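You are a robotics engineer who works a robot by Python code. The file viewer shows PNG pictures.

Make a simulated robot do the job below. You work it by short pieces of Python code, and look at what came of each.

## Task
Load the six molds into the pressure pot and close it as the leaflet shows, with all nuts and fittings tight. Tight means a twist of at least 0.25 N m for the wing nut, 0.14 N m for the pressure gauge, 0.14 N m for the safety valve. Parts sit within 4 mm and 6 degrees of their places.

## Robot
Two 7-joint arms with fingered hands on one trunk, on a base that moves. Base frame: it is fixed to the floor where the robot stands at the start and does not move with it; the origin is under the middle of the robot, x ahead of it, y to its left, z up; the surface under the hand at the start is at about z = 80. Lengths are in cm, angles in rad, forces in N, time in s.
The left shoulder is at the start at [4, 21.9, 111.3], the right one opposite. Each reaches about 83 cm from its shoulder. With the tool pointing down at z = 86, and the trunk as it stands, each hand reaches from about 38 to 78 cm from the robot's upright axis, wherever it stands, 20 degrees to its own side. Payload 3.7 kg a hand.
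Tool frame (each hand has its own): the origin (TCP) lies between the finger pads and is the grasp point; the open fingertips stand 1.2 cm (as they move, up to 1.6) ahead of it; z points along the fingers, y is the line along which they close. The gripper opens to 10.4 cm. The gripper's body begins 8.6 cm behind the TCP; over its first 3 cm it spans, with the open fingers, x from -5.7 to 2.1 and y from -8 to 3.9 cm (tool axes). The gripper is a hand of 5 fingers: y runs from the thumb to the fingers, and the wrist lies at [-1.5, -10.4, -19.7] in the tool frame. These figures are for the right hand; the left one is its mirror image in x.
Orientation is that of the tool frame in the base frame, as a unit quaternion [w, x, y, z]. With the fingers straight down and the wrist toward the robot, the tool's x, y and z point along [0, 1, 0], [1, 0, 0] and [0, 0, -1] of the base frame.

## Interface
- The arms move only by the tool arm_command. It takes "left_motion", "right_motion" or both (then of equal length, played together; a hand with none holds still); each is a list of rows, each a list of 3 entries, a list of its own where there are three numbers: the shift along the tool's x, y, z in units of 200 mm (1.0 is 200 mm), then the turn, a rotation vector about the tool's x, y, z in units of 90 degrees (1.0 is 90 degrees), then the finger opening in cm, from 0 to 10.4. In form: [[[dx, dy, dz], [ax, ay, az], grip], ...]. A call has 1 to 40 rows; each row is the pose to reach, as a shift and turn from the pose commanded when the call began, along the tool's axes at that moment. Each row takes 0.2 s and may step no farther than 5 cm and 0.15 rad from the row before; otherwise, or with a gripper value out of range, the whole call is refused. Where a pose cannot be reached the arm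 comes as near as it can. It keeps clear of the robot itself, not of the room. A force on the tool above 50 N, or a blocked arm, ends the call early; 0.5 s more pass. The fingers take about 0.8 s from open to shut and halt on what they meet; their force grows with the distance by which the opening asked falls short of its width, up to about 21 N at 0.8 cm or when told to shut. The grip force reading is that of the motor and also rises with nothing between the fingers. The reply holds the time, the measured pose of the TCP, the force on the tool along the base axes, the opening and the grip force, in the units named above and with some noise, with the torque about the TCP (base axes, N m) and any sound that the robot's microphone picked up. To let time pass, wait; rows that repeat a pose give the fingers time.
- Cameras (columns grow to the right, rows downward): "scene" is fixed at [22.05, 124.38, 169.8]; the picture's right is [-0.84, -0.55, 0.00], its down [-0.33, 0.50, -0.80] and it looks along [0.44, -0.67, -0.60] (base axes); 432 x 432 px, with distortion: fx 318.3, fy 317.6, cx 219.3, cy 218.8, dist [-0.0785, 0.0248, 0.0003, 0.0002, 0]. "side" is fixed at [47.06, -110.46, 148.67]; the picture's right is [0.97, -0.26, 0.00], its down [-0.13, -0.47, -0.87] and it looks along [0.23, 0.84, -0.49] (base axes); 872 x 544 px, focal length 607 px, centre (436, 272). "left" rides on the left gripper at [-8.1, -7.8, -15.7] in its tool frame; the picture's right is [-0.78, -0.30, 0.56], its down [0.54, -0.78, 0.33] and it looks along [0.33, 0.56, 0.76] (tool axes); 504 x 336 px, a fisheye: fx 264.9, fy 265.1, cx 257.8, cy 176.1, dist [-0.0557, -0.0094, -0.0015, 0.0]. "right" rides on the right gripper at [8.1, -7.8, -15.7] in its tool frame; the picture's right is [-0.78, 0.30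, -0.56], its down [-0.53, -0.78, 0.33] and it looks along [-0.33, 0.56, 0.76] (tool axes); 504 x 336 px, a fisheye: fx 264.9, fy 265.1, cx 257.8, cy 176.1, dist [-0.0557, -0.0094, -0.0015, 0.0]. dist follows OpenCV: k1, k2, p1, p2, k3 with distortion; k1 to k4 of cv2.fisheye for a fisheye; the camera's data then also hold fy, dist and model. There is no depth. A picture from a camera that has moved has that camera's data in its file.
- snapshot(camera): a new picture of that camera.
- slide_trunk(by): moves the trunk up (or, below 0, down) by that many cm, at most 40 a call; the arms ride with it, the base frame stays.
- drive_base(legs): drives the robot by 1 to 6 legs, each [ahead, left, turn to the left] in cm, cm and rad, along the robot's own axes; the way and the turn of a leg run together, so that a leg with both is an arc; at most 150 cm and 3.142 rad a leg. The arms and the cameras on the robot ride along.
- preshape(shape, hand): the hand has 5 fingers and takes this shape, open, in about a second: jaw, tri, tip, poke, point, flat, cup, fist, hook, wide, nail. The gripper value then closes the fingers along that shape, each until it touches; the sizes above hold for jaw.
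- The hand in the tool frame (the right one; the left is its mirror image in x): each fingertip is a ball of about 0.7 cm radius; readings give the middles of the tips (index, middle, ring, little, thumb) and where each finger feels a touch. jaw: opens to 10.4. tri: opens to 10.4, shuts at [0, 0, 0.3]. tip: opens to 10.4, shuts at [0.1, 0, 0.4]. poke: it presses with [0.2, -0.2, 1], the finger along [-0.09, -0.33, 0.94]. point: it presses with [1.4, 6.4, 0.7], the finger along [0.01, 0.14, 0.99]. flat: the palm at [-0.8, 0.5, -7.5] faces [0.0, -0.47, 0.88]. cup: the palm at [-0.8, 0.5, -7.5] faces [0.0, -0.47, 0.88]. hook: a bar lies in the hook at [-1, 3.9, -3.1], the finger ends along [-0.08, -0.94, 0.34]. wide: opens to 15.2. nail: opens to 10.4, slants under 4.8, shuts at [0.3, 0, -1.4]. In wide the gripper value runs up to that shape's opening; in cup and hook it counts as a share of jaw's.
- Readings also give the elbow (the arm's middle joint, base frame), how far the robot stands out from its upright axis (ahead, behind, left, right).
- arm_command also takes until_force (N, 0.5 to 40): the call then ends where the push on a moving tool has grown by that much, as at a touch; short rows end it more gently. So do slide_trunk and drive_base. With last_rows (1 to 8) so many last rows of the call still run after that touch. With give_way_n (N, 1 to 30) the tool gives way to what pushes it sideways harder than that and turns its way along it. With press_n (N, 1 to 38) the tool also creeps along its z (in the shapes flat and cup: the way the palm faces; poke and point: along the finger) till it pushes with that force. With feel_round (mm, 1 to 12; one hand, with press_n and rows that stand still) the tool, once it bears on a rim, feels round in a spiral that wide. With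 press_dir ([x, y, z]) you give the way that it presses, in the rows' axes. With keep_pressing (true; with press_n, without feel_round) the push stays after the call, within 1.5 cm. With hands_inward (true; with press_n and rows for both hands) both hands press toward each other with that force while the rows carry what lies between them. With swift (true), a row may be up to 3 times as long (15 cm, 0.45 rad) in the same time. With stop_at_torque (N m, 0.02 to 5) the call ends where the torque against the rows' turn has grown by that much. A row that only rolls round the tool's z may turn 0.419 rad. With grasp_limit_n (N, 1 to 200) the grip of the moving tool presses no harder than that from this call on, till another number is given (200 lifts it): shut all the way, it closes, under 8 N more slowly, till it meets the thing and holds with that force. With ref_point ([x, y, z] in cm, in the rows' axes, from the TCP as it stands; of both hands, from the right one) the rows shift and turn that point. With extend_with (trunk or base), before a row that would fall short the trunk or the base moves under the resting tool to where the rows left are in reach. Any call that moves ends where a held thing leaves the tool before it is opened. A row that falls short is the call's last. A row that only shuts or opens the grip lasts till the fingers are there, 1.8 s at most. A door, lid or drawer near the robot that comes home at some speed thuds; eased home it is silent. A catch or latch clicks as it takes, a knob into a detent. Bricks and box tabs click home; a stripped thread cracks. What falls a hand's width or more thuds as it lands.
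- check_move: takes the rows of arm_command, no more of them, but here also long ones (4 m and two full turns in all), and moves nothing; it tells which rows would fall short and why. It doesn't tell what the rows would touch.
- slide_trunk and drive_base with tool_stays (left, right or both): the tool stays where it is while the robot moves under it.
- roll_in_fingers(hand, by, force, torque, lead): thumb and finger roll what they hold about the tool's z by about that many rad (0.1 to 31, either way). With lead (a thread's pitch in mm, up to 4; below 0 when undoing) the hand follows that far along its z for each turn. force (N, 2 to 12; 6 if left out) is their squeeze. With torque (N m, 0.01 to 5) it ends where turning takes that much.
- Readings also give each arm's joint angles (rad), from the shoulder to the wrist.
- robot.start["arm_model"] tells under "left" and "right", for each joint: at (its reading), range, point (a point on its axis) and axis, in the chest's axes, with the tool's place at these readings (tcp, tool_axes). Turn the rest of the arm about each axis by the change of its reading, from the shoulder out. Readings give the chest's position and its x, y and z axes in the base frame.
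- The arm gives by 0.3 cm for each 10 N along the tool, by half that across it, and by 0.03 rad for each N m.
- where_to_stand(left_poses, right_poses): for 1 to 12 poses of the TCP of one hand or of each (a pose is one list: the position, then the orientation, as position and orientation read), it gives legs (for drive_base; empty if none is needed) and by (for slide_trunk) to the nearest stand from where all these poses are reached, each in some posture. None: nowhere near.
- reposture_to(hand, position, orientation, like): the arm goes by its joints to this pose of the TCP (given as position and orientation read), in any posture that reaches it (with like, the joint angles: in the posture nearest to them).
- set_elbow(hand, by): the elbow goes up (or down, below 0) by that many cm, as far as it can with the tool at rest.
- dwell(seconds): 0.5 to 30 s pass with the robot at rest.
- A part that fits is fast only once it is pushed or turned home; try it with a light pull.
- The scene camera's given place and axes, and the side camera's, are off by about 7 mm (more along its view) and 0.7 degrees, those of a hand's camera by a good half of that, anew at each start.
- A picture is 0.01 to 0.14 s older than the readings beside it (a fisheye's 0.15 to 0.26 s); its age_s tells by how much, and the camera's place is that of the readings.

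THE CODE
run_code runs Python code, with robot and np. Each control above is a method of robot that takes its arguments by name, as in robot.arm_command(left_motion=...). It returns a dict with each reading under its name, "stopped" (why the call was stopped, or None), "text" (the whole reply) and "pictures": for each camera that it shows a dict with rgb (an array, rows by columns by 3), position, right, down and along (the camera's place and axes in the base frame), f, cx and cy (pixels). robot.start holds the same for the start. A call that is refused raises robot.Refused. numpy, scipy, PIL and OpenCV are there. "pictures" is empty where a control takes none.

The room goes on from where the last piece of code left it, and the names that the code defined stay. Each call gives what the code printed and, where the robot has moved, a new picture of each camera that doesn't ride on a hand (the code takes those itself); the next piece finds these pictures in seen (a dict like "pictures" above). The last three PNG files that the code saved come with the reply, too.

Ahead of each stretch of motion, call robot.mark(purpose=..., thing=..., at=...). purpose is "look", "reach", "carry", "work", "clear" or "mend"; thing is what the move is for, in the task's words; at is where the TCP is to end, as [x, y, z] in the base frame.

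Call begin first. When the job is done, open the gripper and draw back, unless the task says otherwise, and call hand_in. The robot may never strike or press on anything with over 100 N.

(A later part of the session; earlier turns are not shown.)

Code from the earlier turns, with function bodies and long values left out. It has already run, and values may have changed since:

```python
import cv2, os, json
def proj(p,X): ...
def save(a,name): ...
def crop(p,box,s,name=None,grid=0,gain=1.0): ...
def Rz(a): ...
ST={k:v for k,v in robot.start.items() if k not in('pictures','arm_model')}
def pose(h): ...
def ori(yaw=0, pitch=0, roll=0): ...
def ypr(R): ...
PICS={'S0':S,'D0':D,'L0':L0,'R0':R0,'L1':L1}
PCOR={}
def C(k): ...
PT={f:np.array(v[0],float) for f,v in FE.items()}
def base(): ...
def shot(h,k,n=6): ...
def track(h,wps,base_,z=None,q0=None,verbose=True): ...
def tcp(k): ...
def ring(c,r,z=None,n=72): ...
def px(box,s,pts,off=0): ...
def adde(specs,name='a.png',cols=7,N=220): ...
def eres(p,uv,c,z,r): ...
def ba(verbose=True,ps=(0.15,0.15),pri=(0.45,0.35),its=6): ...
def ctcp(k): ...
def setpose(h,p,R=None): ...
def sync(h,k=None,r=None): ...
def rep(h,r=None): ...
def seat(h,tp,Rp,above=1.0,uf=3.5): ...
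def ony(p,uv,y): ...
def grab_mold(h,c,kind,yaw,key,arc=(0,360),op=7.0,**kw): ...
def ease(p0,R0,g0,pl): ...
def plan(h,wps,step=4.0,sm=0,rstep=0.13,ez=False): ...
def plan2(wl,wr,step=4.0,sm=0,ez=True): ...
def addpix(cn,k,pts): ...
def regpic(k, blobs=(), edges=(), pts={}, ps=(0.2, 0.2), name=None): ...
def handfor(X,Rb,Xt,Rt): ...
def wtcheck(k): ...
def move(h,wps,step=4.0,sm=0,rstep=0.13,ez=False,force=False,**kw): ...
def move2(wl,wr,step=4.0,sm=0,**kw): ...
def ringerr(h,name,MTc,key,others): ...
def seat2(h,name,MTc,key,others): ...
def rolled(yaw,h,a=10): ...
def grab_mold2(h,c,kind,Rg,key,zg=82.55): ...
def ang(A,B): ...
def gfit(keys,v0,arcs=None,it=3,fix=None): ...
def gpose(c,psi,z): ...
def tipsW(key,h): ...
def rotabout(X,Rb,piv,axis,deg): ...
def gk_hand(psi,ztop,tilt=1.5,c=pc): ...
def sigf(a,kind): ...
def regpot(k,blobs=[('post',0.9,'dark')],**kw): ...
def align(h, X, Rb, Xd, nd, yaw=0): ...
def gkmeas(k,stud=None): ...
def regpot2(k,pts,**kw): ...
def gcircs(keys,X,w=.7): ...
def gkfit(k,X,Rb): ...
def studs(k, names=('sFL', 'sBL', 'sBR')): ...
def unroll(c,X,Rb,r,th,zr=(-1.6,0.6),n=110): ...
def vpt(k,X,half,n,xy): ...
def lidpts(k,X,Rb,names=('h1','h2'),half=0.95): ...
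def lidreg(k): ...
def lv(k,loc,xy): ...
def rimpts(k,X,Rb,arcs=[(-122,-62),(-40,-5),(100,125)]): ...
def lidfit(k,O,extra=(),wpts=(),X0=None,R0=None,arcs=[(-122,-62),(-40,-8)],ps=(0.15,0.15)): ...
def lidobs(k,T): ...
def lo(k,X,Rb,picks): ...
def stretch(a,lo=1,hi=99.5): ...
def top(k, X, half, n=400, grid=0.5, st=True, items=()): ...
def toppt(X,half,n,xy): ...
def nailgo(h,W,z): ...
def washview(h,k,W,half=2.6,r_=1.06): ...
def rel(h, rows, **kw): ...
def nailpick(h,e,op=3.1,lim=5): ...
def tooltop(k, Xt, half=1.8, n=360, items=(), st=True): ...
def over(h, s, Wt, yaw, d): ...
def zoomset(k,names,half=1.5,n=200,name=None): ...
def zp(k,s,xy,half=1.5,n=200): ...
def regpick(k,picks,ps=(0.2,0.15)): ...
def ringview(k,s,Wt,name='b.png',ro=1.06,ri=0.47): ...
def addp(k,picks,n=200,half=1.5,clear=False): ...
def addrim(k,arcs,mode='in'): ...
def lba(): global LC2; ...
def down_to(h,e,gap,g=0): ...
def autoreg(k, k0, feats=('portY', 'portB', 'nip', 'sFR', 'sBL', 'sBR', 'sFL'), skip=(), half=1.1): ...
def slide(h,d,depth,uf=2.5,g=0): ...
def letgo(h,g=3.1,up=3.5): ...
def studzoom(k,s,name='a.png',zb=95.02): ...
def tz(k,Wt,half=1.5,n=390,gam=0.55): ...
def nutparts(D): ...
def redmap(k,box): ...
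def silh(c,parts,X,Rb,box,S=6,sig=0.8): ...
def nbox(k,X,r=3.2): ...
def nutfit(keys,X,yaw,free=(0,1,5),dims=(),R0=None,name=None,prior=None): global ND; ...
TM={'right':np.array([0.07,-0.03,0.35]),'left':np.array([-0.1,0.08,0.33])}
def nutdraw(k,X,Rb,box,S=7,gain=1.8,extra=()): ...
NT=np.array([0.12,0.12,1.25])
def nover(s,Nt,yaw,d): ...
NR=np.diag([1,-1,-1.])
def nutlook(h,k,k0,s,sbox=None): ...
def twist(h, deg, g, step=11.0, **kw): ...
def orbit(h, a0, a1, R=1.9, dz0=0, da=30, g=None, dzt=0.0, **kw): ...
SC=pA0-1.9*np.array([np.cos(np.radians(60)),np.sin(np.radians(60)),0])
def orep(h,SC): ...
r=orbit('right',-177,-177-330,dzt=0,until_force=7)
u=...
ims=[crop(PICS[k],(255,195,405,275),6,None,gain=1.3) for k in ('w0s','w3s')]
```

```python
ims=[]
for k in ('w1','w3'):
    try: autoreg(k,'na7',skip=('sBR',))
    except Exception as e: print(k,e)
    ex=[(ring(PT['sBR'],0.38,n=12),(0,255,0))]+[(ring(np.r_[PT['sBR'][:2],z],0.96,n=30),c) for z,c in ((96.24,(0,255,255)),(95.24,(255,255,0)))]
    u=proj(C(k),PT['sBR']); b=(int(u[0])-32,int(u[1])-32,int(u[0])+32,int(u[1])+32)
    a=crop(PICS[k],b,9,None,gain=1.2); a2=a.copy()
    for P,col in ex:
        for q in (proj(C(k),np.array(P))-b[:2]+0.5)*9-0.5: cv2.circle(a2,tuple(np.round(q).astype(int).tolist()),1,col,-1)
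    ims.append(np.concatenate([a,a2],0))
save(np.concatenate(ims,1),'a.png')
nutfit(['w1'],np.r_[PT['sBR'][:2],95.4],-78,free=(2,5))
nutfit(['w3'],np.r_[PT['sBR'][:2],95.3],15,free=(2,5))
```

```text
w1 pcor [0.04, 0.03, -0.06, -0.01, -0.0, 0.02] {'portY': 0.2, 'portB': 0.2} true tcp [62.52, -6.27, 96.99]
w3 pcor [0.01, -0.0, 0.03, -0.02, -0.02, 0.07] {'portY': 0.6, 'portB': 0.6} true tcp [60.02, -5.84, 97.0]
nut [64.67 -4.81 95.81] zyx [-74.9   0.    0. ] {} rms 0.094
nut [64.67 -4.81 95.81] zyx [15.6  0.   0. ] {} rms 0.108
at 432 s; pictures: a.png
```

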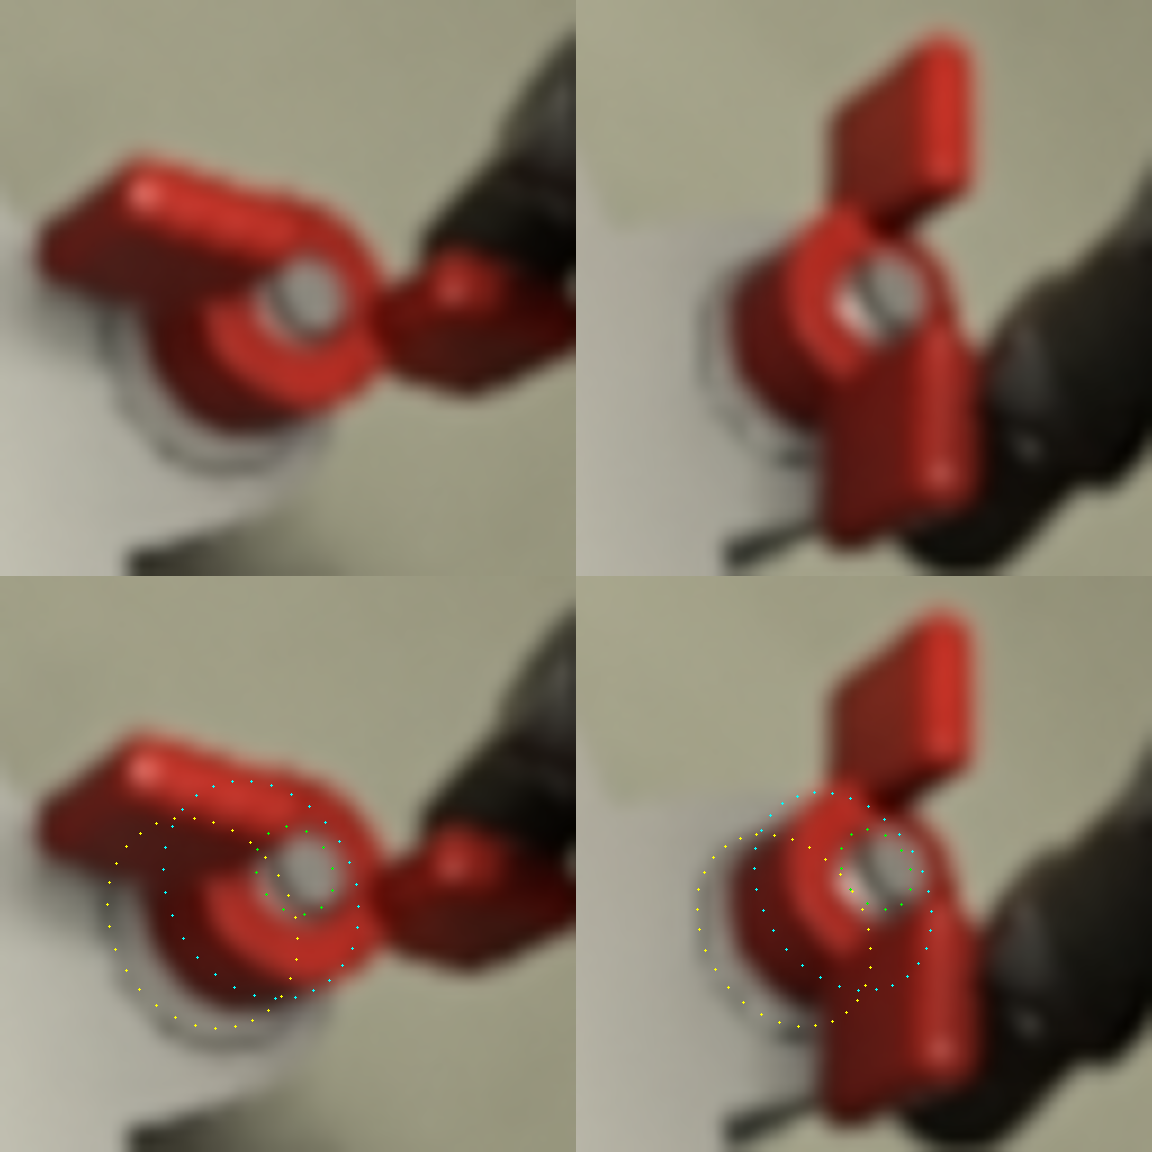

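```python
r=orbit('right',-147,-147-480,dzt=-0.05,until_force=8)
print(r['stopped'])
orep('right',SC)
shot('right','w4',8); shot('side','w4s',10)
u=proj(C('w4'),PT['sBR']); crop(PICS['w4'],(int(u[0])-50,int(u[1])-50,int(u[0])+50,int(u[1])+50),7,'a.png',gain=1.2)
u=proj(C('w4s'),PT['sBR']); crop(PICS['w4s'],(int(u[0])-40,int(u[1])-40,int(u[0])+40,int(u[1])+30),10,'b.png',gain=1.3)
```

```text
right p [60.93, -2.8, 97.17] ypr [-5.3, 0.5, -0.0] F [-3.8, 0.4, 1.2] T [0.02, -0.08, -0.01] w 5.3 gf 0.0 q [2.1, 0.63, -1.98, 2.06, -1.91, 1.25, -1.56]
     stopped in row 5 (right hand): the force on the tool changed by as much as was asked; the commanded pose now lies on the row's line, as far along as the tool go {'right_touch': [[-0.11, 4.41, -0.53], None, None, None, None]}
stopped in row 5 (right hand): the force on the tool changed by as much as was asked; the commanded pose now lies on the row's line, as far along as the tool got
clock 433.9 angle 109.0 R 1.96 Ft 3.5 tips [0.11, 3.5, 0.51]
at 434 s; pictures: scene, side, a.png, b.png
```

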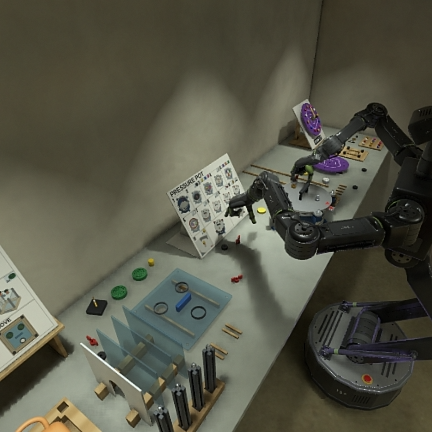

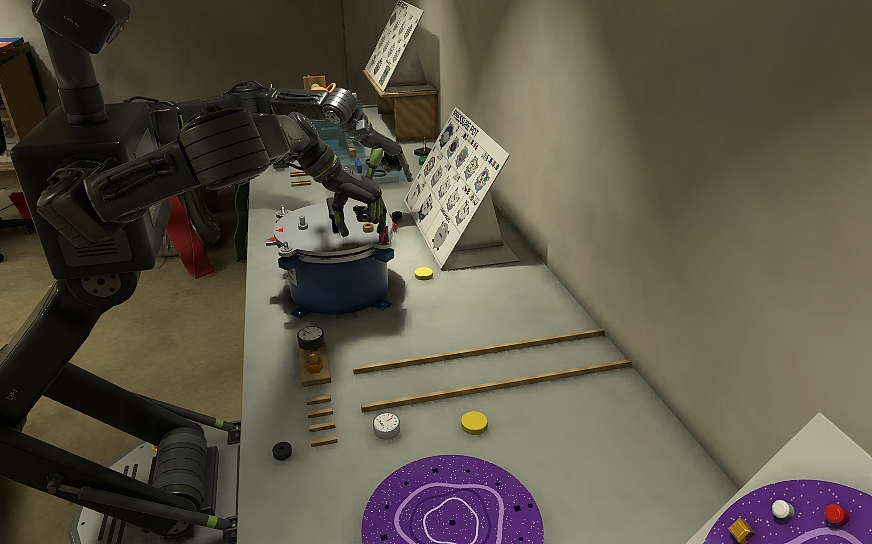

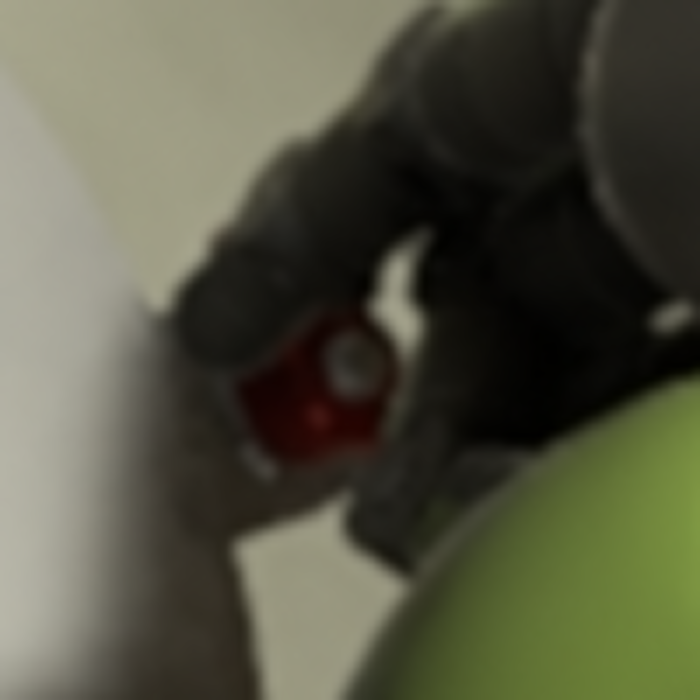

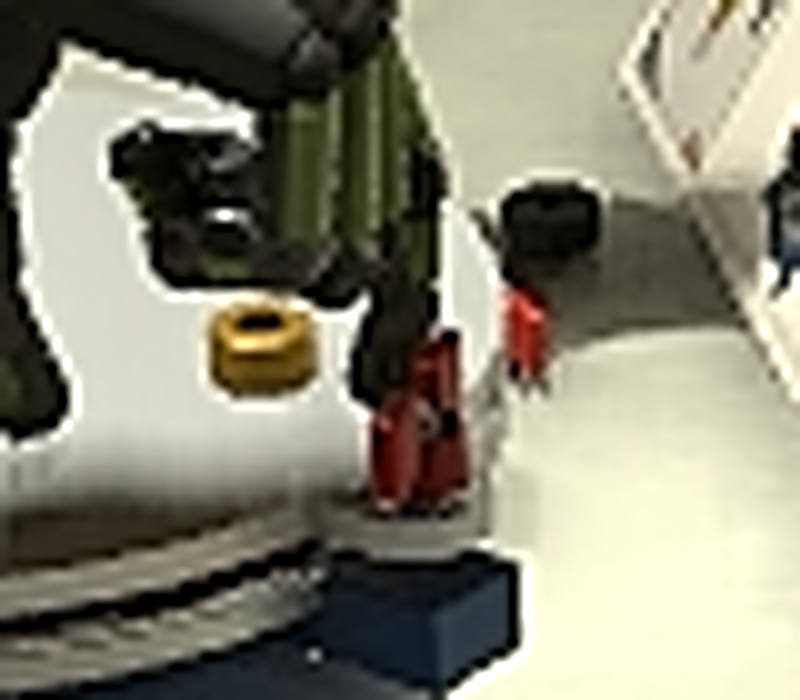

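```python
r=orbit('right',107,107-450,dzt=-0.1,until_force=11.5)
print(r['stopped'])
orep('right',SC)
shot('right','w5',8); shot('side','w5s',10)
u=proj(C('w5'),PT['sBR']); crop(PICS['w5'],(int(u[0])-50,int(u[1])-50,int(u[0])+50,int(u[1])+50),7,'a.png',gain=1.2)
u=proj(C('w5s'),PT['sBR']); crop(PICS['w5s'],(int(u[0])-40,int(u[1])-40,int(u[0])+40,int(u[1])+30),10,'b.png',gain=1.3)
```

```text
right p [63.16, -3.79, 97.01] ypr [-3.8, 0.2, 0.4] F [-0.6, 6.6, -0.3] T [0.03, 0.0, 0.22] w 6.04 gf 0.1 q [2.07, 0.66, -1.98, 1.99, -1.91, 1.2, -1.67]
     stopped in row 5 (right hand): the force on the tool changed by as much as was asked; the commanded pose now lies on the row's line, as far along as the tool go {'right_touch': [[-0.62, 3.88, 0.43], None, None, None, None]}
stopped in row 5 (right hand): the force on the tool changed by as much as was asked; the commanded pose now lies on the row's line, as far along as the tool got
clock 436.4 angle 28.3 R 1.82 Ft 6.1 tips [-0.01, 3.91, 0.42]
at 437 s; pictures: scene, side, a.png, b.png
```

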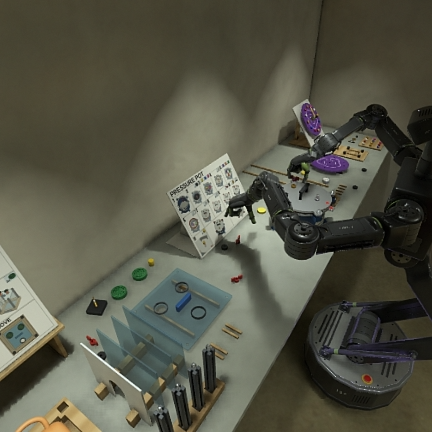

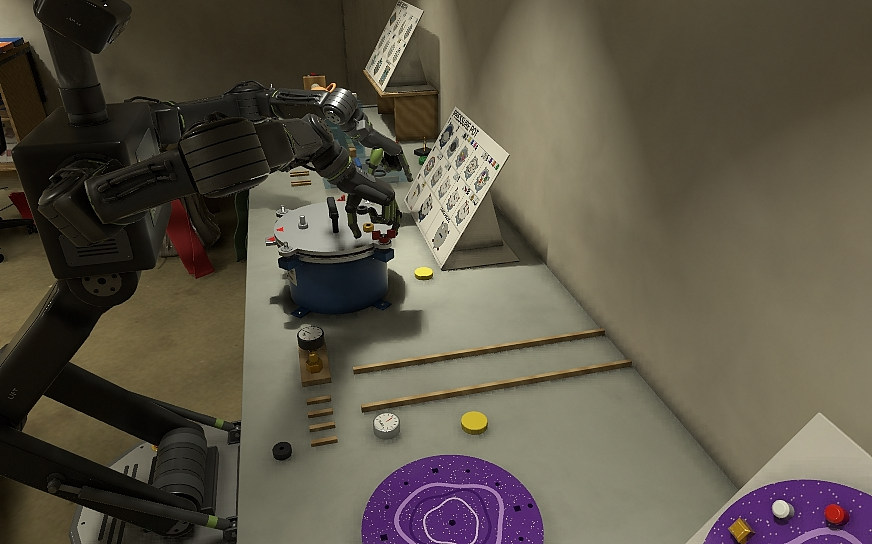

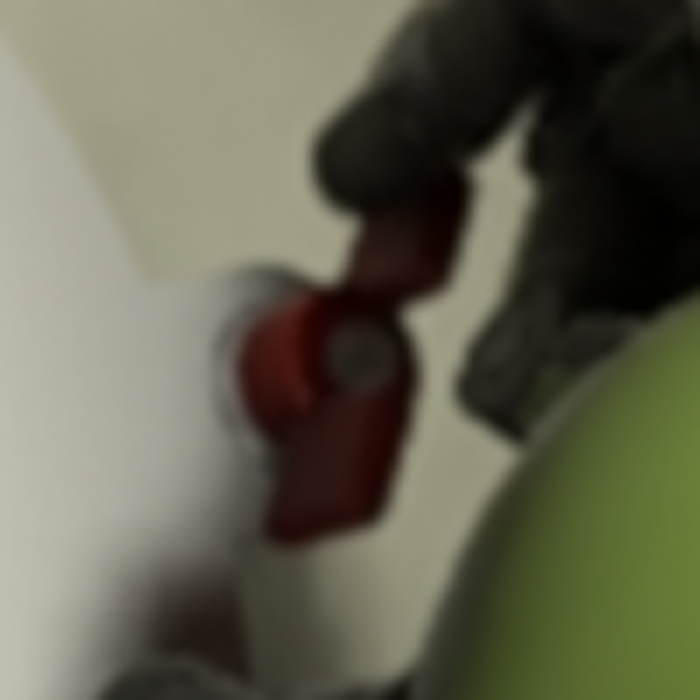

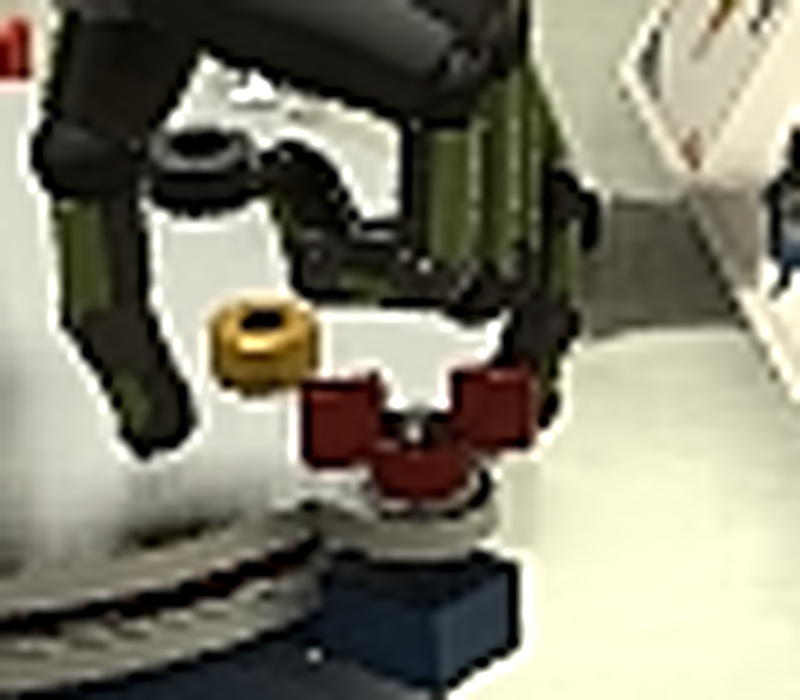

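```python
print(ST['robot x, y, heading'],base())
for P,y in (([55,-18,114],-10),([44,-28,96],-20),([50,-25,108],-20)):
    track('right',[pose('right'),(np.array([63,-3.5,102]),ori(-5)),(np.array(P,float),ori(y))],base())
print(TM,NT)
```

```text
[12.94, 9.31, -0.01] [ 1.294e+01  9.310e+00 -1.000e-02]
   r [63.2, -3.8, 97.0] [-4.0, 0.0, 0.0] err 0.0 [2.06, 0.66, -1.99, 1.97, -1.91, 1.19, -1.68] el [40.0, -31.0, 123.0]
   r [63.0, -3.5, 102.0] [-5.0, -0.0, 0.0] err 0.0 [2.15, 0.64, -1.93, 1.92, -1.78, 1.27, -1.74] el [39.0, -30.0, 125.0]
   r [55.0, -18.0, 114.0] [-10.0, -0.0, 0.0] err 0.0 [2.47, 1.07, -1.83, 2.01, -1.53, 1.58, -2.09] el [28.0, -40.0, 124.0]
   r [63.2, -3.8, 97.0] [-4.0, 0.0, 0.0] err 0.0 [2.06, 0.66, -1.99, 1.97, -1.91, 1.19, -1.68] el [40.0, -31.0, 123.0]
   r [63.0, -3.5, 102.0] [-5.0, -0.0, 0.0] err 0.0 [2.15, 0.64, -1.93, 1.92, -1.78, 1.27, -1.74] el [39.0, -30.0, 125.0]
   r [44.0, -28.0, 96.0] [-20.0, -0.0, 0.0] err 1.3 [2.17, 1.8, -1.85, 2.48, -1.94, 1.53, -2.14] el [13.0, -44.0, 107.0]
   r [63.2, -3.8, 97.0] [-4.0, 0.0, 0.0] err 0.0 [2.06, 0.66, -1.99, 1.97, -1.91, 1.19, -1.68] el [40.0, -31.0, 123.0]
   r [63.0, -3.5, 102.0] [-5.0, -0.0, 0.0] err 0.0 [2.15, 0.64, -1.93, 1.92, -1.78, 1.27, -1.74] el [39.0, -30.0, 125.0]
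   r [50.0, -25.0, 108.0] [-20.0, -0.0, 0.0] err 0.0 [2.49, 1.39, -1.89, 2.24, -1.67, 1.68, -2.02] el [22.0, -43.0, 117.0]
{'right': array([ 0.07, -0.03,  0.35]), 'left': array([-0.1 ,  0.08,  0.33])} [0.12 0.12 1.25]
at 437 s; pictures: none, as the robot has not moved
```

```python
shot('left','nb0',8)
XB,RB,_=nutfit(['nb0'],[73.7,32.1,79.9],-77.5,free=(0,1,5))
robot.mark(purpose='clear',thing='wing nut',at=[55,-18,113])
p,R=pose('right')
r=move('right',[(p+[-0.3,0.9,0.5],ori(-5),None,1.0),(p+[-0.5,0.9,3],None,None,2.5),(p+[-2,-2,9],None,None),([55,-18,113],ori(-10),3.0)],sm=1,ez=True)
robot.mark(purpose='reach',thing='wing nut',at=[73.7,32.1,84.5])
R=ori(12.5); t=XB-R@np.r_[TM['left'][:2],0]; t[2]=84.5
r=move('left',[(t,R,3.0)],step=2.2,ez=True)
shot('left','nb1',8); shot('side','w6s',10)
XB,RB,_=nutfit(['nb1'],XB,-77.5,free=(0,1,5),name='c.png')
print(tipsW('nb1','left')[[0,4]].round(2))
save(PICS['nb1']['rgb'],'a.png')
ims=[crop(PICS[k],(255,195,405,275),6,None,gain=1.3) for k in ('w0s','w6s')]
save(np.concatenate(ims,0),'b.png')
```

```text
nut [73.5  32.15 79.9 ] zyx [-77.2   0.    0. ] {} rms 0.082
right p [55.15, -18.21, 112.96] ypr [-10.7, -0.0, 0.1] F [0.3, 1.1, 0.6] T [0.0, -0.01, 0.0] w 2.63 gf 0.1 q [2.47, 1.09, -1.85, 2.05, -1.55, 1.56, -2.05]
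left p [73.45, 32.42, 84.51] ypr [12.4, -0.2, -0.1] F [-0.7, 0.9, 0.7] T [-0.01, 0.0, -0.01] w 3.08 gf 0.1 q [1.35, 0.77, -1.46, 1.57, 0.84, -1.21, 1.14]
nut [73.55 32.06 79.9 ] zyx [-78.9   0.    0. ] {} rms 0.084
[[75.6  32.95 84.1 ]
 [71.18 31.97 84.18]]
at 443 s; pictures: scene, side, c.png, a.png, b.png
```

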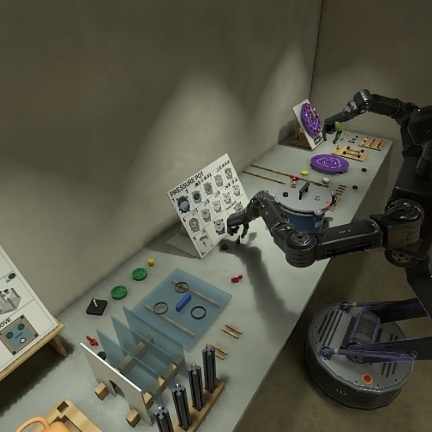

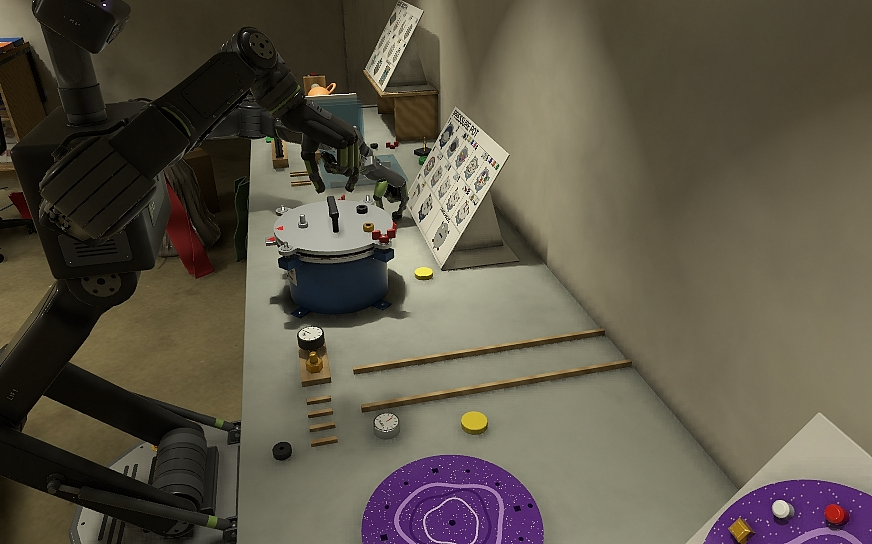

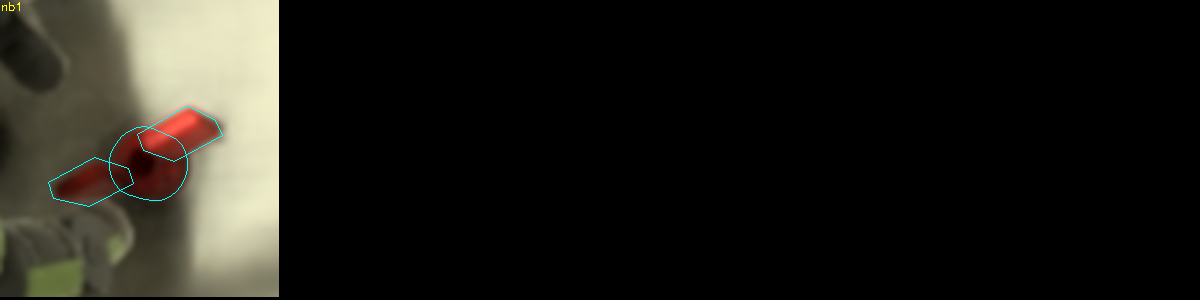

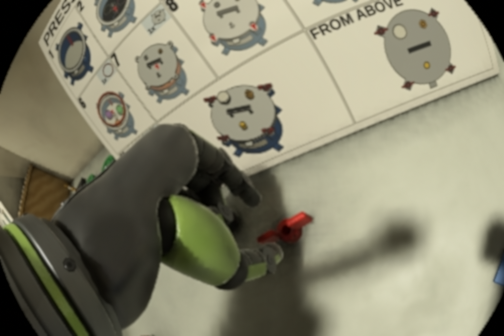

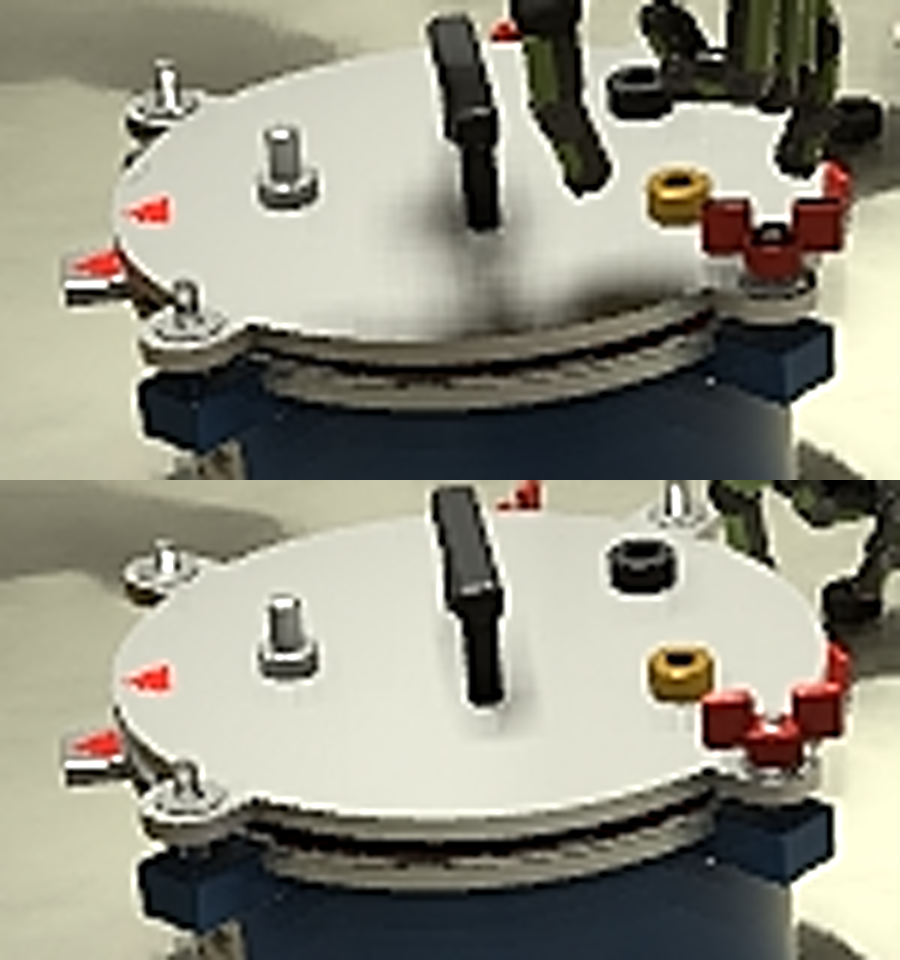

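```python
ks=['w0s','w1s','w2s','w3s','w4s','w5s','w6s']
def shiftof(k0,k,X,hw=7,hh=6,s=8,m=5):
    u=proj(C(k0),X); x,y=int(round(u[0])),int(round(u[1]))
    A=crop(PICS[k0],(x-hw,y-hh,x+hw,y+hh),s).astype(np.float32); B=crop(PICS[k],(x-hw-m,y-hh-m,x+hw+m,y+hh+m),s).astype(np.float32)
    M=cv2.matchTemplate(B,A,cv2.TM_CCOEFF_NORMED); i,j=np.unravel_index(M.argmax(),M.shape)
    pz=u[1]-proj(C(k0),np.array(X)+[0,0,1])[1]; pxx=proj(C(k0),np.array(X)+[1,0,0])[0]-u[0]
    return round((j/s-m)/pxx,2),round(-(i/s-m)/pz,2),round(float(M.max()),2)
F={'nip':PT['nip']-[0,0,1.2],'tri':np.array([46.0,5.6,95.03]),'earFL':np.r_[PT['sFL'][:2]-[0.9,0],94.9],'earFR':np.r_[PT['sFR'][:2]-[0.9,0],94.9],'portY':PT['portY']-[0,0,.5],'portB':PT['portB']-[0,0,.5]}
for k in ks[1:]:
    print(k,{n:shiftof('w0s',k,X,*( (3,4) if n[0]=='e' else (6,5))) for n,X in F.items()})
ims=[crop(PICS[k],(265,198,315,262),4,None,gain=1.2) for k in ks]
save(np.concatenate(ims,1),'b.png')
```

```text
w1s {'nip': (np.float64(0.0), np.float64(-0.0), 0.99), 'tri': (np.float64(0.0), np.float64(-0.0), 1.0), 'earFL': (np.float64(0.0), np.float64(-0.0), 0.98), 'earFR': (np.float64(0.0), np.float64(-0.0), 0.98), 'portY': (np.float64(-0.03), np.float64(-0.0), 0.74), 'portB': (np.float64(0.0), np.float64(-0.03), 0.51)}
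w2s {'nip': (np.float64(0.0), np.float64(-0.0), 0.99), 'tri': (np.float64(0.0), np.float64(-0.0), 1.0), 'earFL': (np.float64(0.0), np.float64(-0.0), 0.98), 'earFR': (np.float64(0.0), np.float64(-0.0), 0.98), 'portY': (np.float64(-0.33), np.float64(1.11), 0.28), 'portB': (np.float64(0.81), np.float64(1.16), 0.43)}
w3s {'nip': (np.float64(0.0), np.float64(-0.0), 0.99), 'tri': (np.float64(0.0), np.float64(-0.0), 1.0), 'earFL': (np.float64(0.0), np.float64(-0.0), 0.98), 'earFR': (np.float64(0.0), np.float64(-0.0), 0.98), 'portY': (np.float64(0.26), np.float64(1.11), 0.29), 'portB': (np.float64(0.0), np.float64(0.23), 0.43)}
w4s {'nip': (np.float64(0.0), np.float64(-0.0), 0.94), 'tri': (np.float64(0.0), np.float64(0.03), 0.95), 'earFL': (np.float64(0.0), np.float64(0.03), 0.94), 'earFR': (np.float64(0.02), np.float64(-0.0), 0.96), 'portY': (np.float64(-0.03), np.float64(-0.03), 0.91), 'portB': (np.float64(-0.62), np.float64(0.12), 0.74)}
w5s {'nip': (np.float64(0.03), np.float64(0.19), 0.9), 'tri': (np.float64(0.0), np.float64(0.2), 0.93), 'earFL': (np.float64(0.03), np.float64(0.23), 0.93), 'earFR': (np.float64(0.02), np.float64(0.11), 0.89), 'portY': (np.float64(0.03), np.float64(-0.0), 0.92), 'portB': (np.float64(0.19), np.float64(0.09), 0.53)}
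w6s {'nip': (np.float64(0.03), np.float64(0.39), 0.85), 'tri': (np.float64(0.0), np.float64(0.45), 0.99), 'earFL': (np.float64(-0.03), np.float64(0.58), 0.81), 'earFR': (np.float64(0.02), np.float64(0.24), 0.89), 'portY': (np.float64(0.05), np.float64(0.08), 0.93), 'portB': (np.float64(0.05), np.float64(0.26), 0.88)}
at 443 s; pictures: b.png
```

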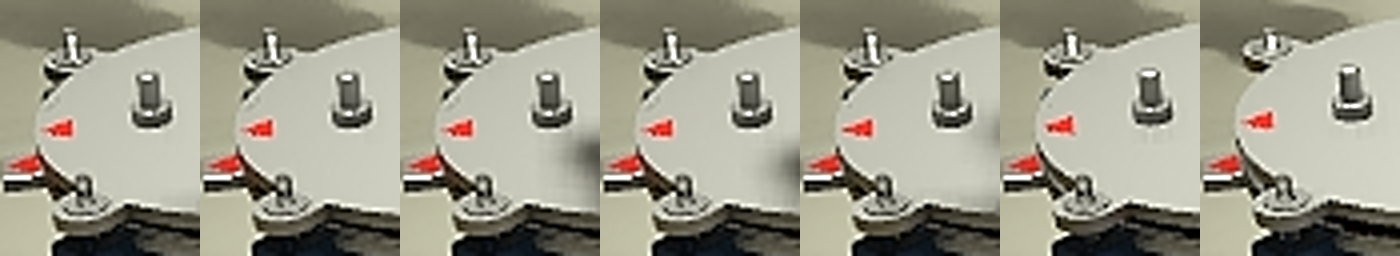

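```python
shot('side','w7s',12)
print({n:shiftof('w0s','w7s',X,*( (3,4) if n[0]=='e' else (6,5))) for n,X in F.items()})
ims=[]
for k in ('w0s','w3s','w4s','w5s','w7s'):
    u=proj(C(k),PT['sBR']); b=(int(u[0])-13,int(u[1])-12,int(u[0])+14,int(u[1])+22)
    a=crop(PICS[k],b,10,None,gain=1.3)
    for y in range(0,340,40): cv2.line(a,(0,y),(6,y),(255,255,0),1)
    ims.append(a)
save(np.concatenate(ims,1),'a.png')
for k in ('w0s','w5s','w7s'): nutfit([k],np.r_[PT['sBR'][:2]+[0.1,0],95.4],-5,free=(0,2,5))
crop(PICS['w7s'],(255,190,405,275),8,'b.png',gain=1.3)
```

```text
{'nip': (np.float64(0.03), np.float64(0.39), 0.85), 'tri': (np.float64(0.0), np.float64(0.45), 0.99), 'earFL': (np.float64(-0.03), np.float64(0.58), 0.81), 'earFR': (np.float64(0.02), np.float64(0.24), 0.89), 'portY': (np.float64(0.05), np.float64(0.08), 0.93), 'portB': (np.float64(0.05), np.float64(0.26), 0.88)}
nut [64.82 -4.81 95.64] zyx [-9.9  0.   0. ] {} rms 0.279
nut [64.82 -4.81 95.28] zyx [-3.4  0.   0. ] {} rms 0.248
nut [64.82 -4.81 95.33] zyx [-2.6  0.   0. ] {} rms 0.279
at 443 s; pictures: a.png, b.png
```

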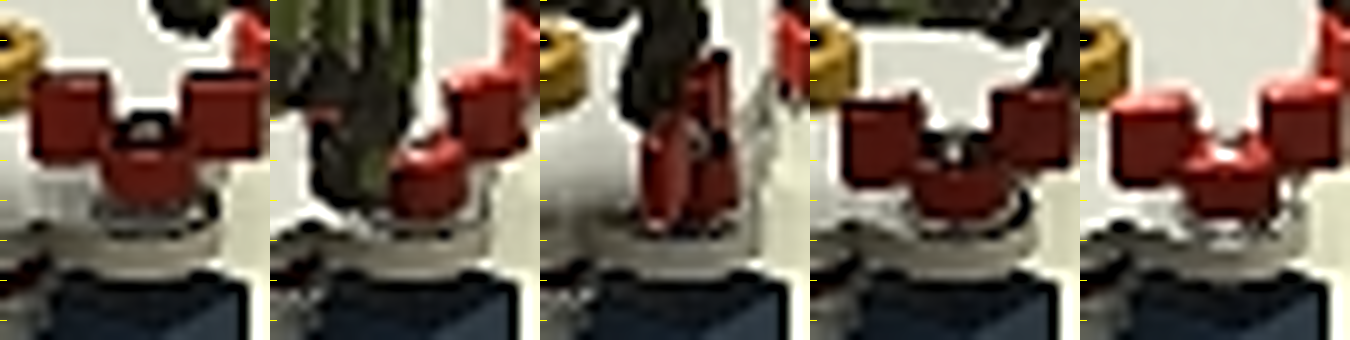

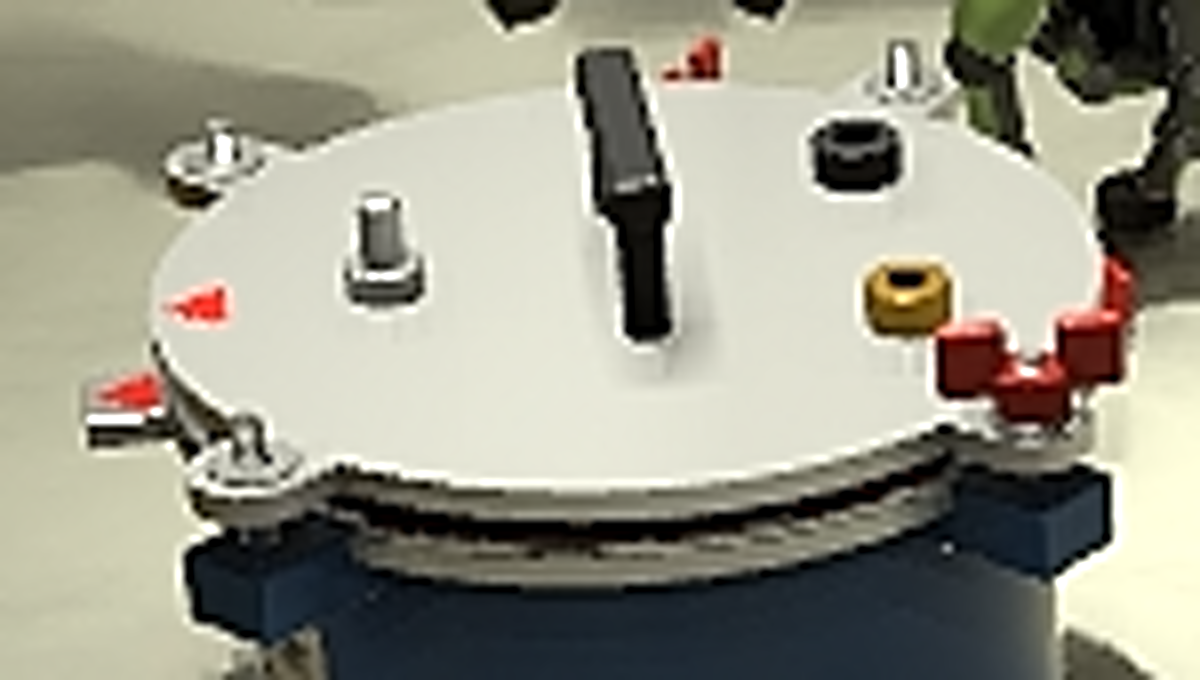

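```python
pt,Rt=tcp('nb1'); nb=Rt.T@(XB-pt); print('nut in tool',nb.round(2),ST['left_fingertips'])
e=Rt@np.array([nb[0]-TM['left'][0],nb[1]-0.15-0.0,0]); print(e)
robot.mark(purpose='reach',thing='wing nut',at=[float(XB[0]),float(XB[1]),81.2])
z0=pose('left')[0][2]; D=z0-81.0
rows=[([e[0]*.7,e[1]*.7,-0.6],-0.5,3.0),([e[0],e[1],-1.3],-1,3.0)]+[([e[0],e[1],-d],-1,3.0) for d in (1.8,2.3,2.7,3.0,3.2,3.35,3.5,3.65,3.8,3.8)]
r=rel('left',rows,until_force=2.5)
shot('left','nb2',8)
XB2,RB2,_=nutfit(['nb2'],XB,-78.5,free=(0,1,5),name='c.png')
pt,Rt=tcp('nb2'); print('nut in tool',(Rt.T@(XB2-pt)).round(2),ST['left_fingertips'])
crop(PICS['nb2'],(200,160,330,270),7,'a.png',gain=1.3)
```

```text
nut in tool [-0.4   0.02  4.59] [[0.03, 2.2, 0.39], [0.73, -0.43, -4.7], [2.56, -0.68, -5.59], [3.61, -0.79, -6.27], [0.01, -2.33, 0.32]]
[-0.06340696 -0.31931593  0.00089861]
left p [73.4, 32.17, 81.27] ypr [11.6, -0.2, -0.0] F [1.0, 0.0, 0.6] T [0.01, -0.04, -0.02] w 3.05 gf 0.1 q [1.3, 0.75, -1.5, 1.54, 0.79, -1.14, 1.17]
     stopped in row 10 (left hand): the force on the tool changed by as much as was asked; the commanded pose now lies on the row's line, as far along as the tool go {'left_touch': [[-0.31, 2.4, 1.17], None, None, None, None]}
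nut [73.61 32.2  79.9 ] zyx [-77.2   0.    0. ] {} rms 0.111
nut in tool [-0.09  0.15  1.44] [[0.03, 2.2, 0.39], [0.73, -0.43, -4.7], [2.56, -0.68, -5.59], [3.61, -0.79, -6.27], [0.01, -2.33, 0.32]]
at 446 s; pictures: scene, side, c.png, a.png
```

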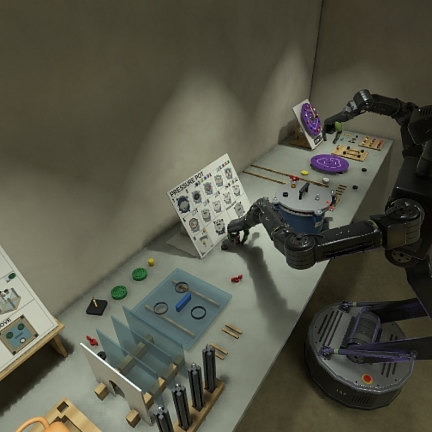

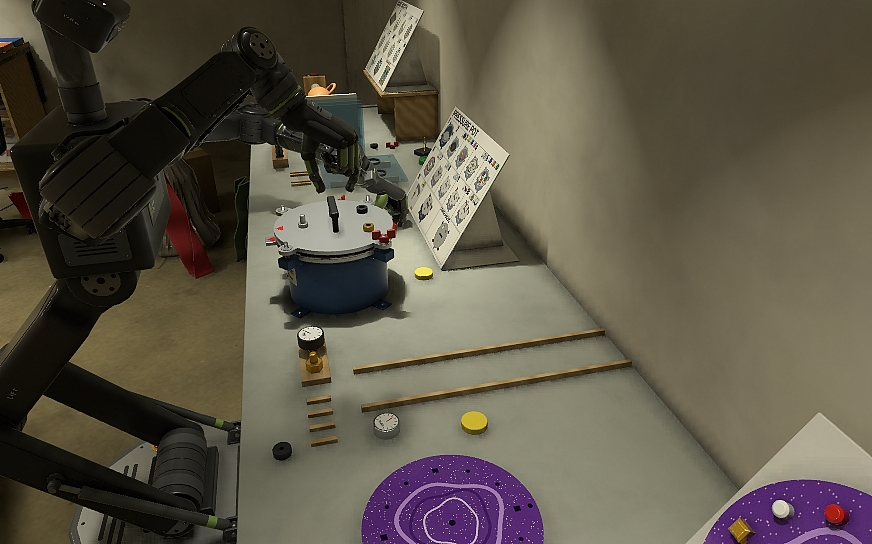

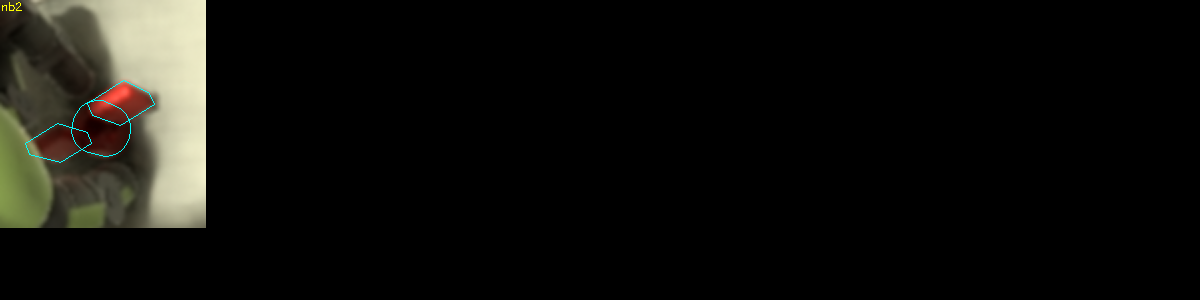

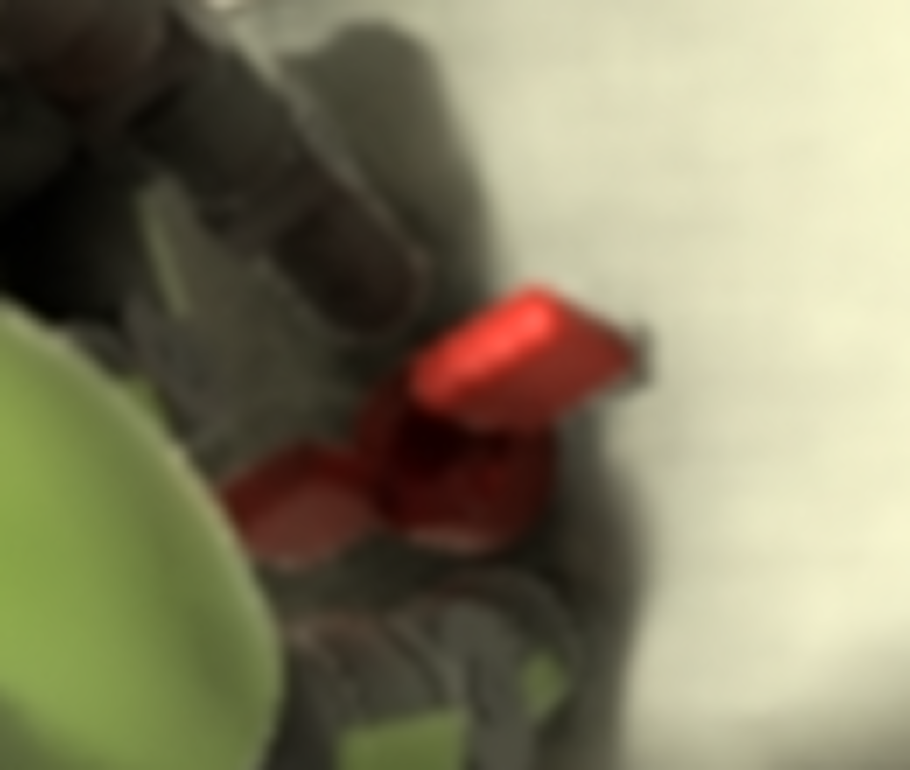

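```python
r=rel('left',[([0,0,0.02],0,0.6)]*2,grasp_limit_n=10)
print(ST['left_fingertips'],ST.get('left_touch'))
robot.mark(purpose='carry',thing='wing nut',at=[65,20,101])
r=rel('left',[([0,0,z],0,0.6) for z in (0.6,1.6,3,4.2,4.6,4.6)])
shot('left','nb3',8)
print(ST['left_fingertips'],ST.get('left_touch'))
pt,Rt=tcp('nb3'); NL=np.array([-0.12,0.1,1.22])
Xn,Rn,_=nutfit(['nb3'],pt+Rt@NL,ypr(Rt)[0]-90,free=(0,1,5))
print((Rt.T@(Xn-pt)).round(2))
save(np.concatenate([nutdraw('nb3',pt+Rt@NL,Rt@NR,(215,175,315,265),7,1.4),crop(PICS['nb3'],(215,175,315,265),7,None,gain=1.4)],1),'a.png')
```

```text
left p [73.38, 32.18, 81.23] ypr [11.6, -0.3, -0.0] F [0.3, 0.1, 0.3] T [-0.01, -0.03, -0.02] w 1.83 gf 10.3 q [1.3, 0.75, -1.5, 1.54, 0.79, -1.15, 1.17]
      {'left_touch': [[-0.18, 0.88, 0.31], None, None, None, [-0.29, -0.81, 0.27]]}
[[-0.07, 1.27, 0.29], [0.86, -0.39, -5.63], [2.54, -0.69, -6.31], [3.63, -0.71, -6.87], [-0.09, -1.37, 0.16]] [[-0.18, 0.88, 0.31], None, None, None, [-0.29, -0.81, 0.27]]
left p [73.43, 32.08, 85.85] ypr [11.6, -0.3, -0.0] F [0.2, -0.4, -0.9] T [-0.01, 0.0, 0.01] w 1.6 gf 9.9 q [1.37, 0.77, -1.45, 1.58, 0.86, -1.23, 1.12]
      {'left_touch': [[-0.17, 0.87, 0.34], None, None, None, [-0.21, -0.94, 0.33]]}
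[[-0.07, 1.27, 0.29], [0.8, -0.25, -5.87], [2.5, -0.37, -6.65], [3.73, -0.45, -7.04], [-0.09, -1.37, 0.16]] [[-0.17, 0.87, 0.34], None, None, None, [-0.21, -0.94, 0.33]]
nut [73.55 31.67 84.65] zyx [-78.2   0.    0. ] {} rms 0.133
[-0.43  0.14  1.22]
at 448 s; pictures: scene, side, a.png
```

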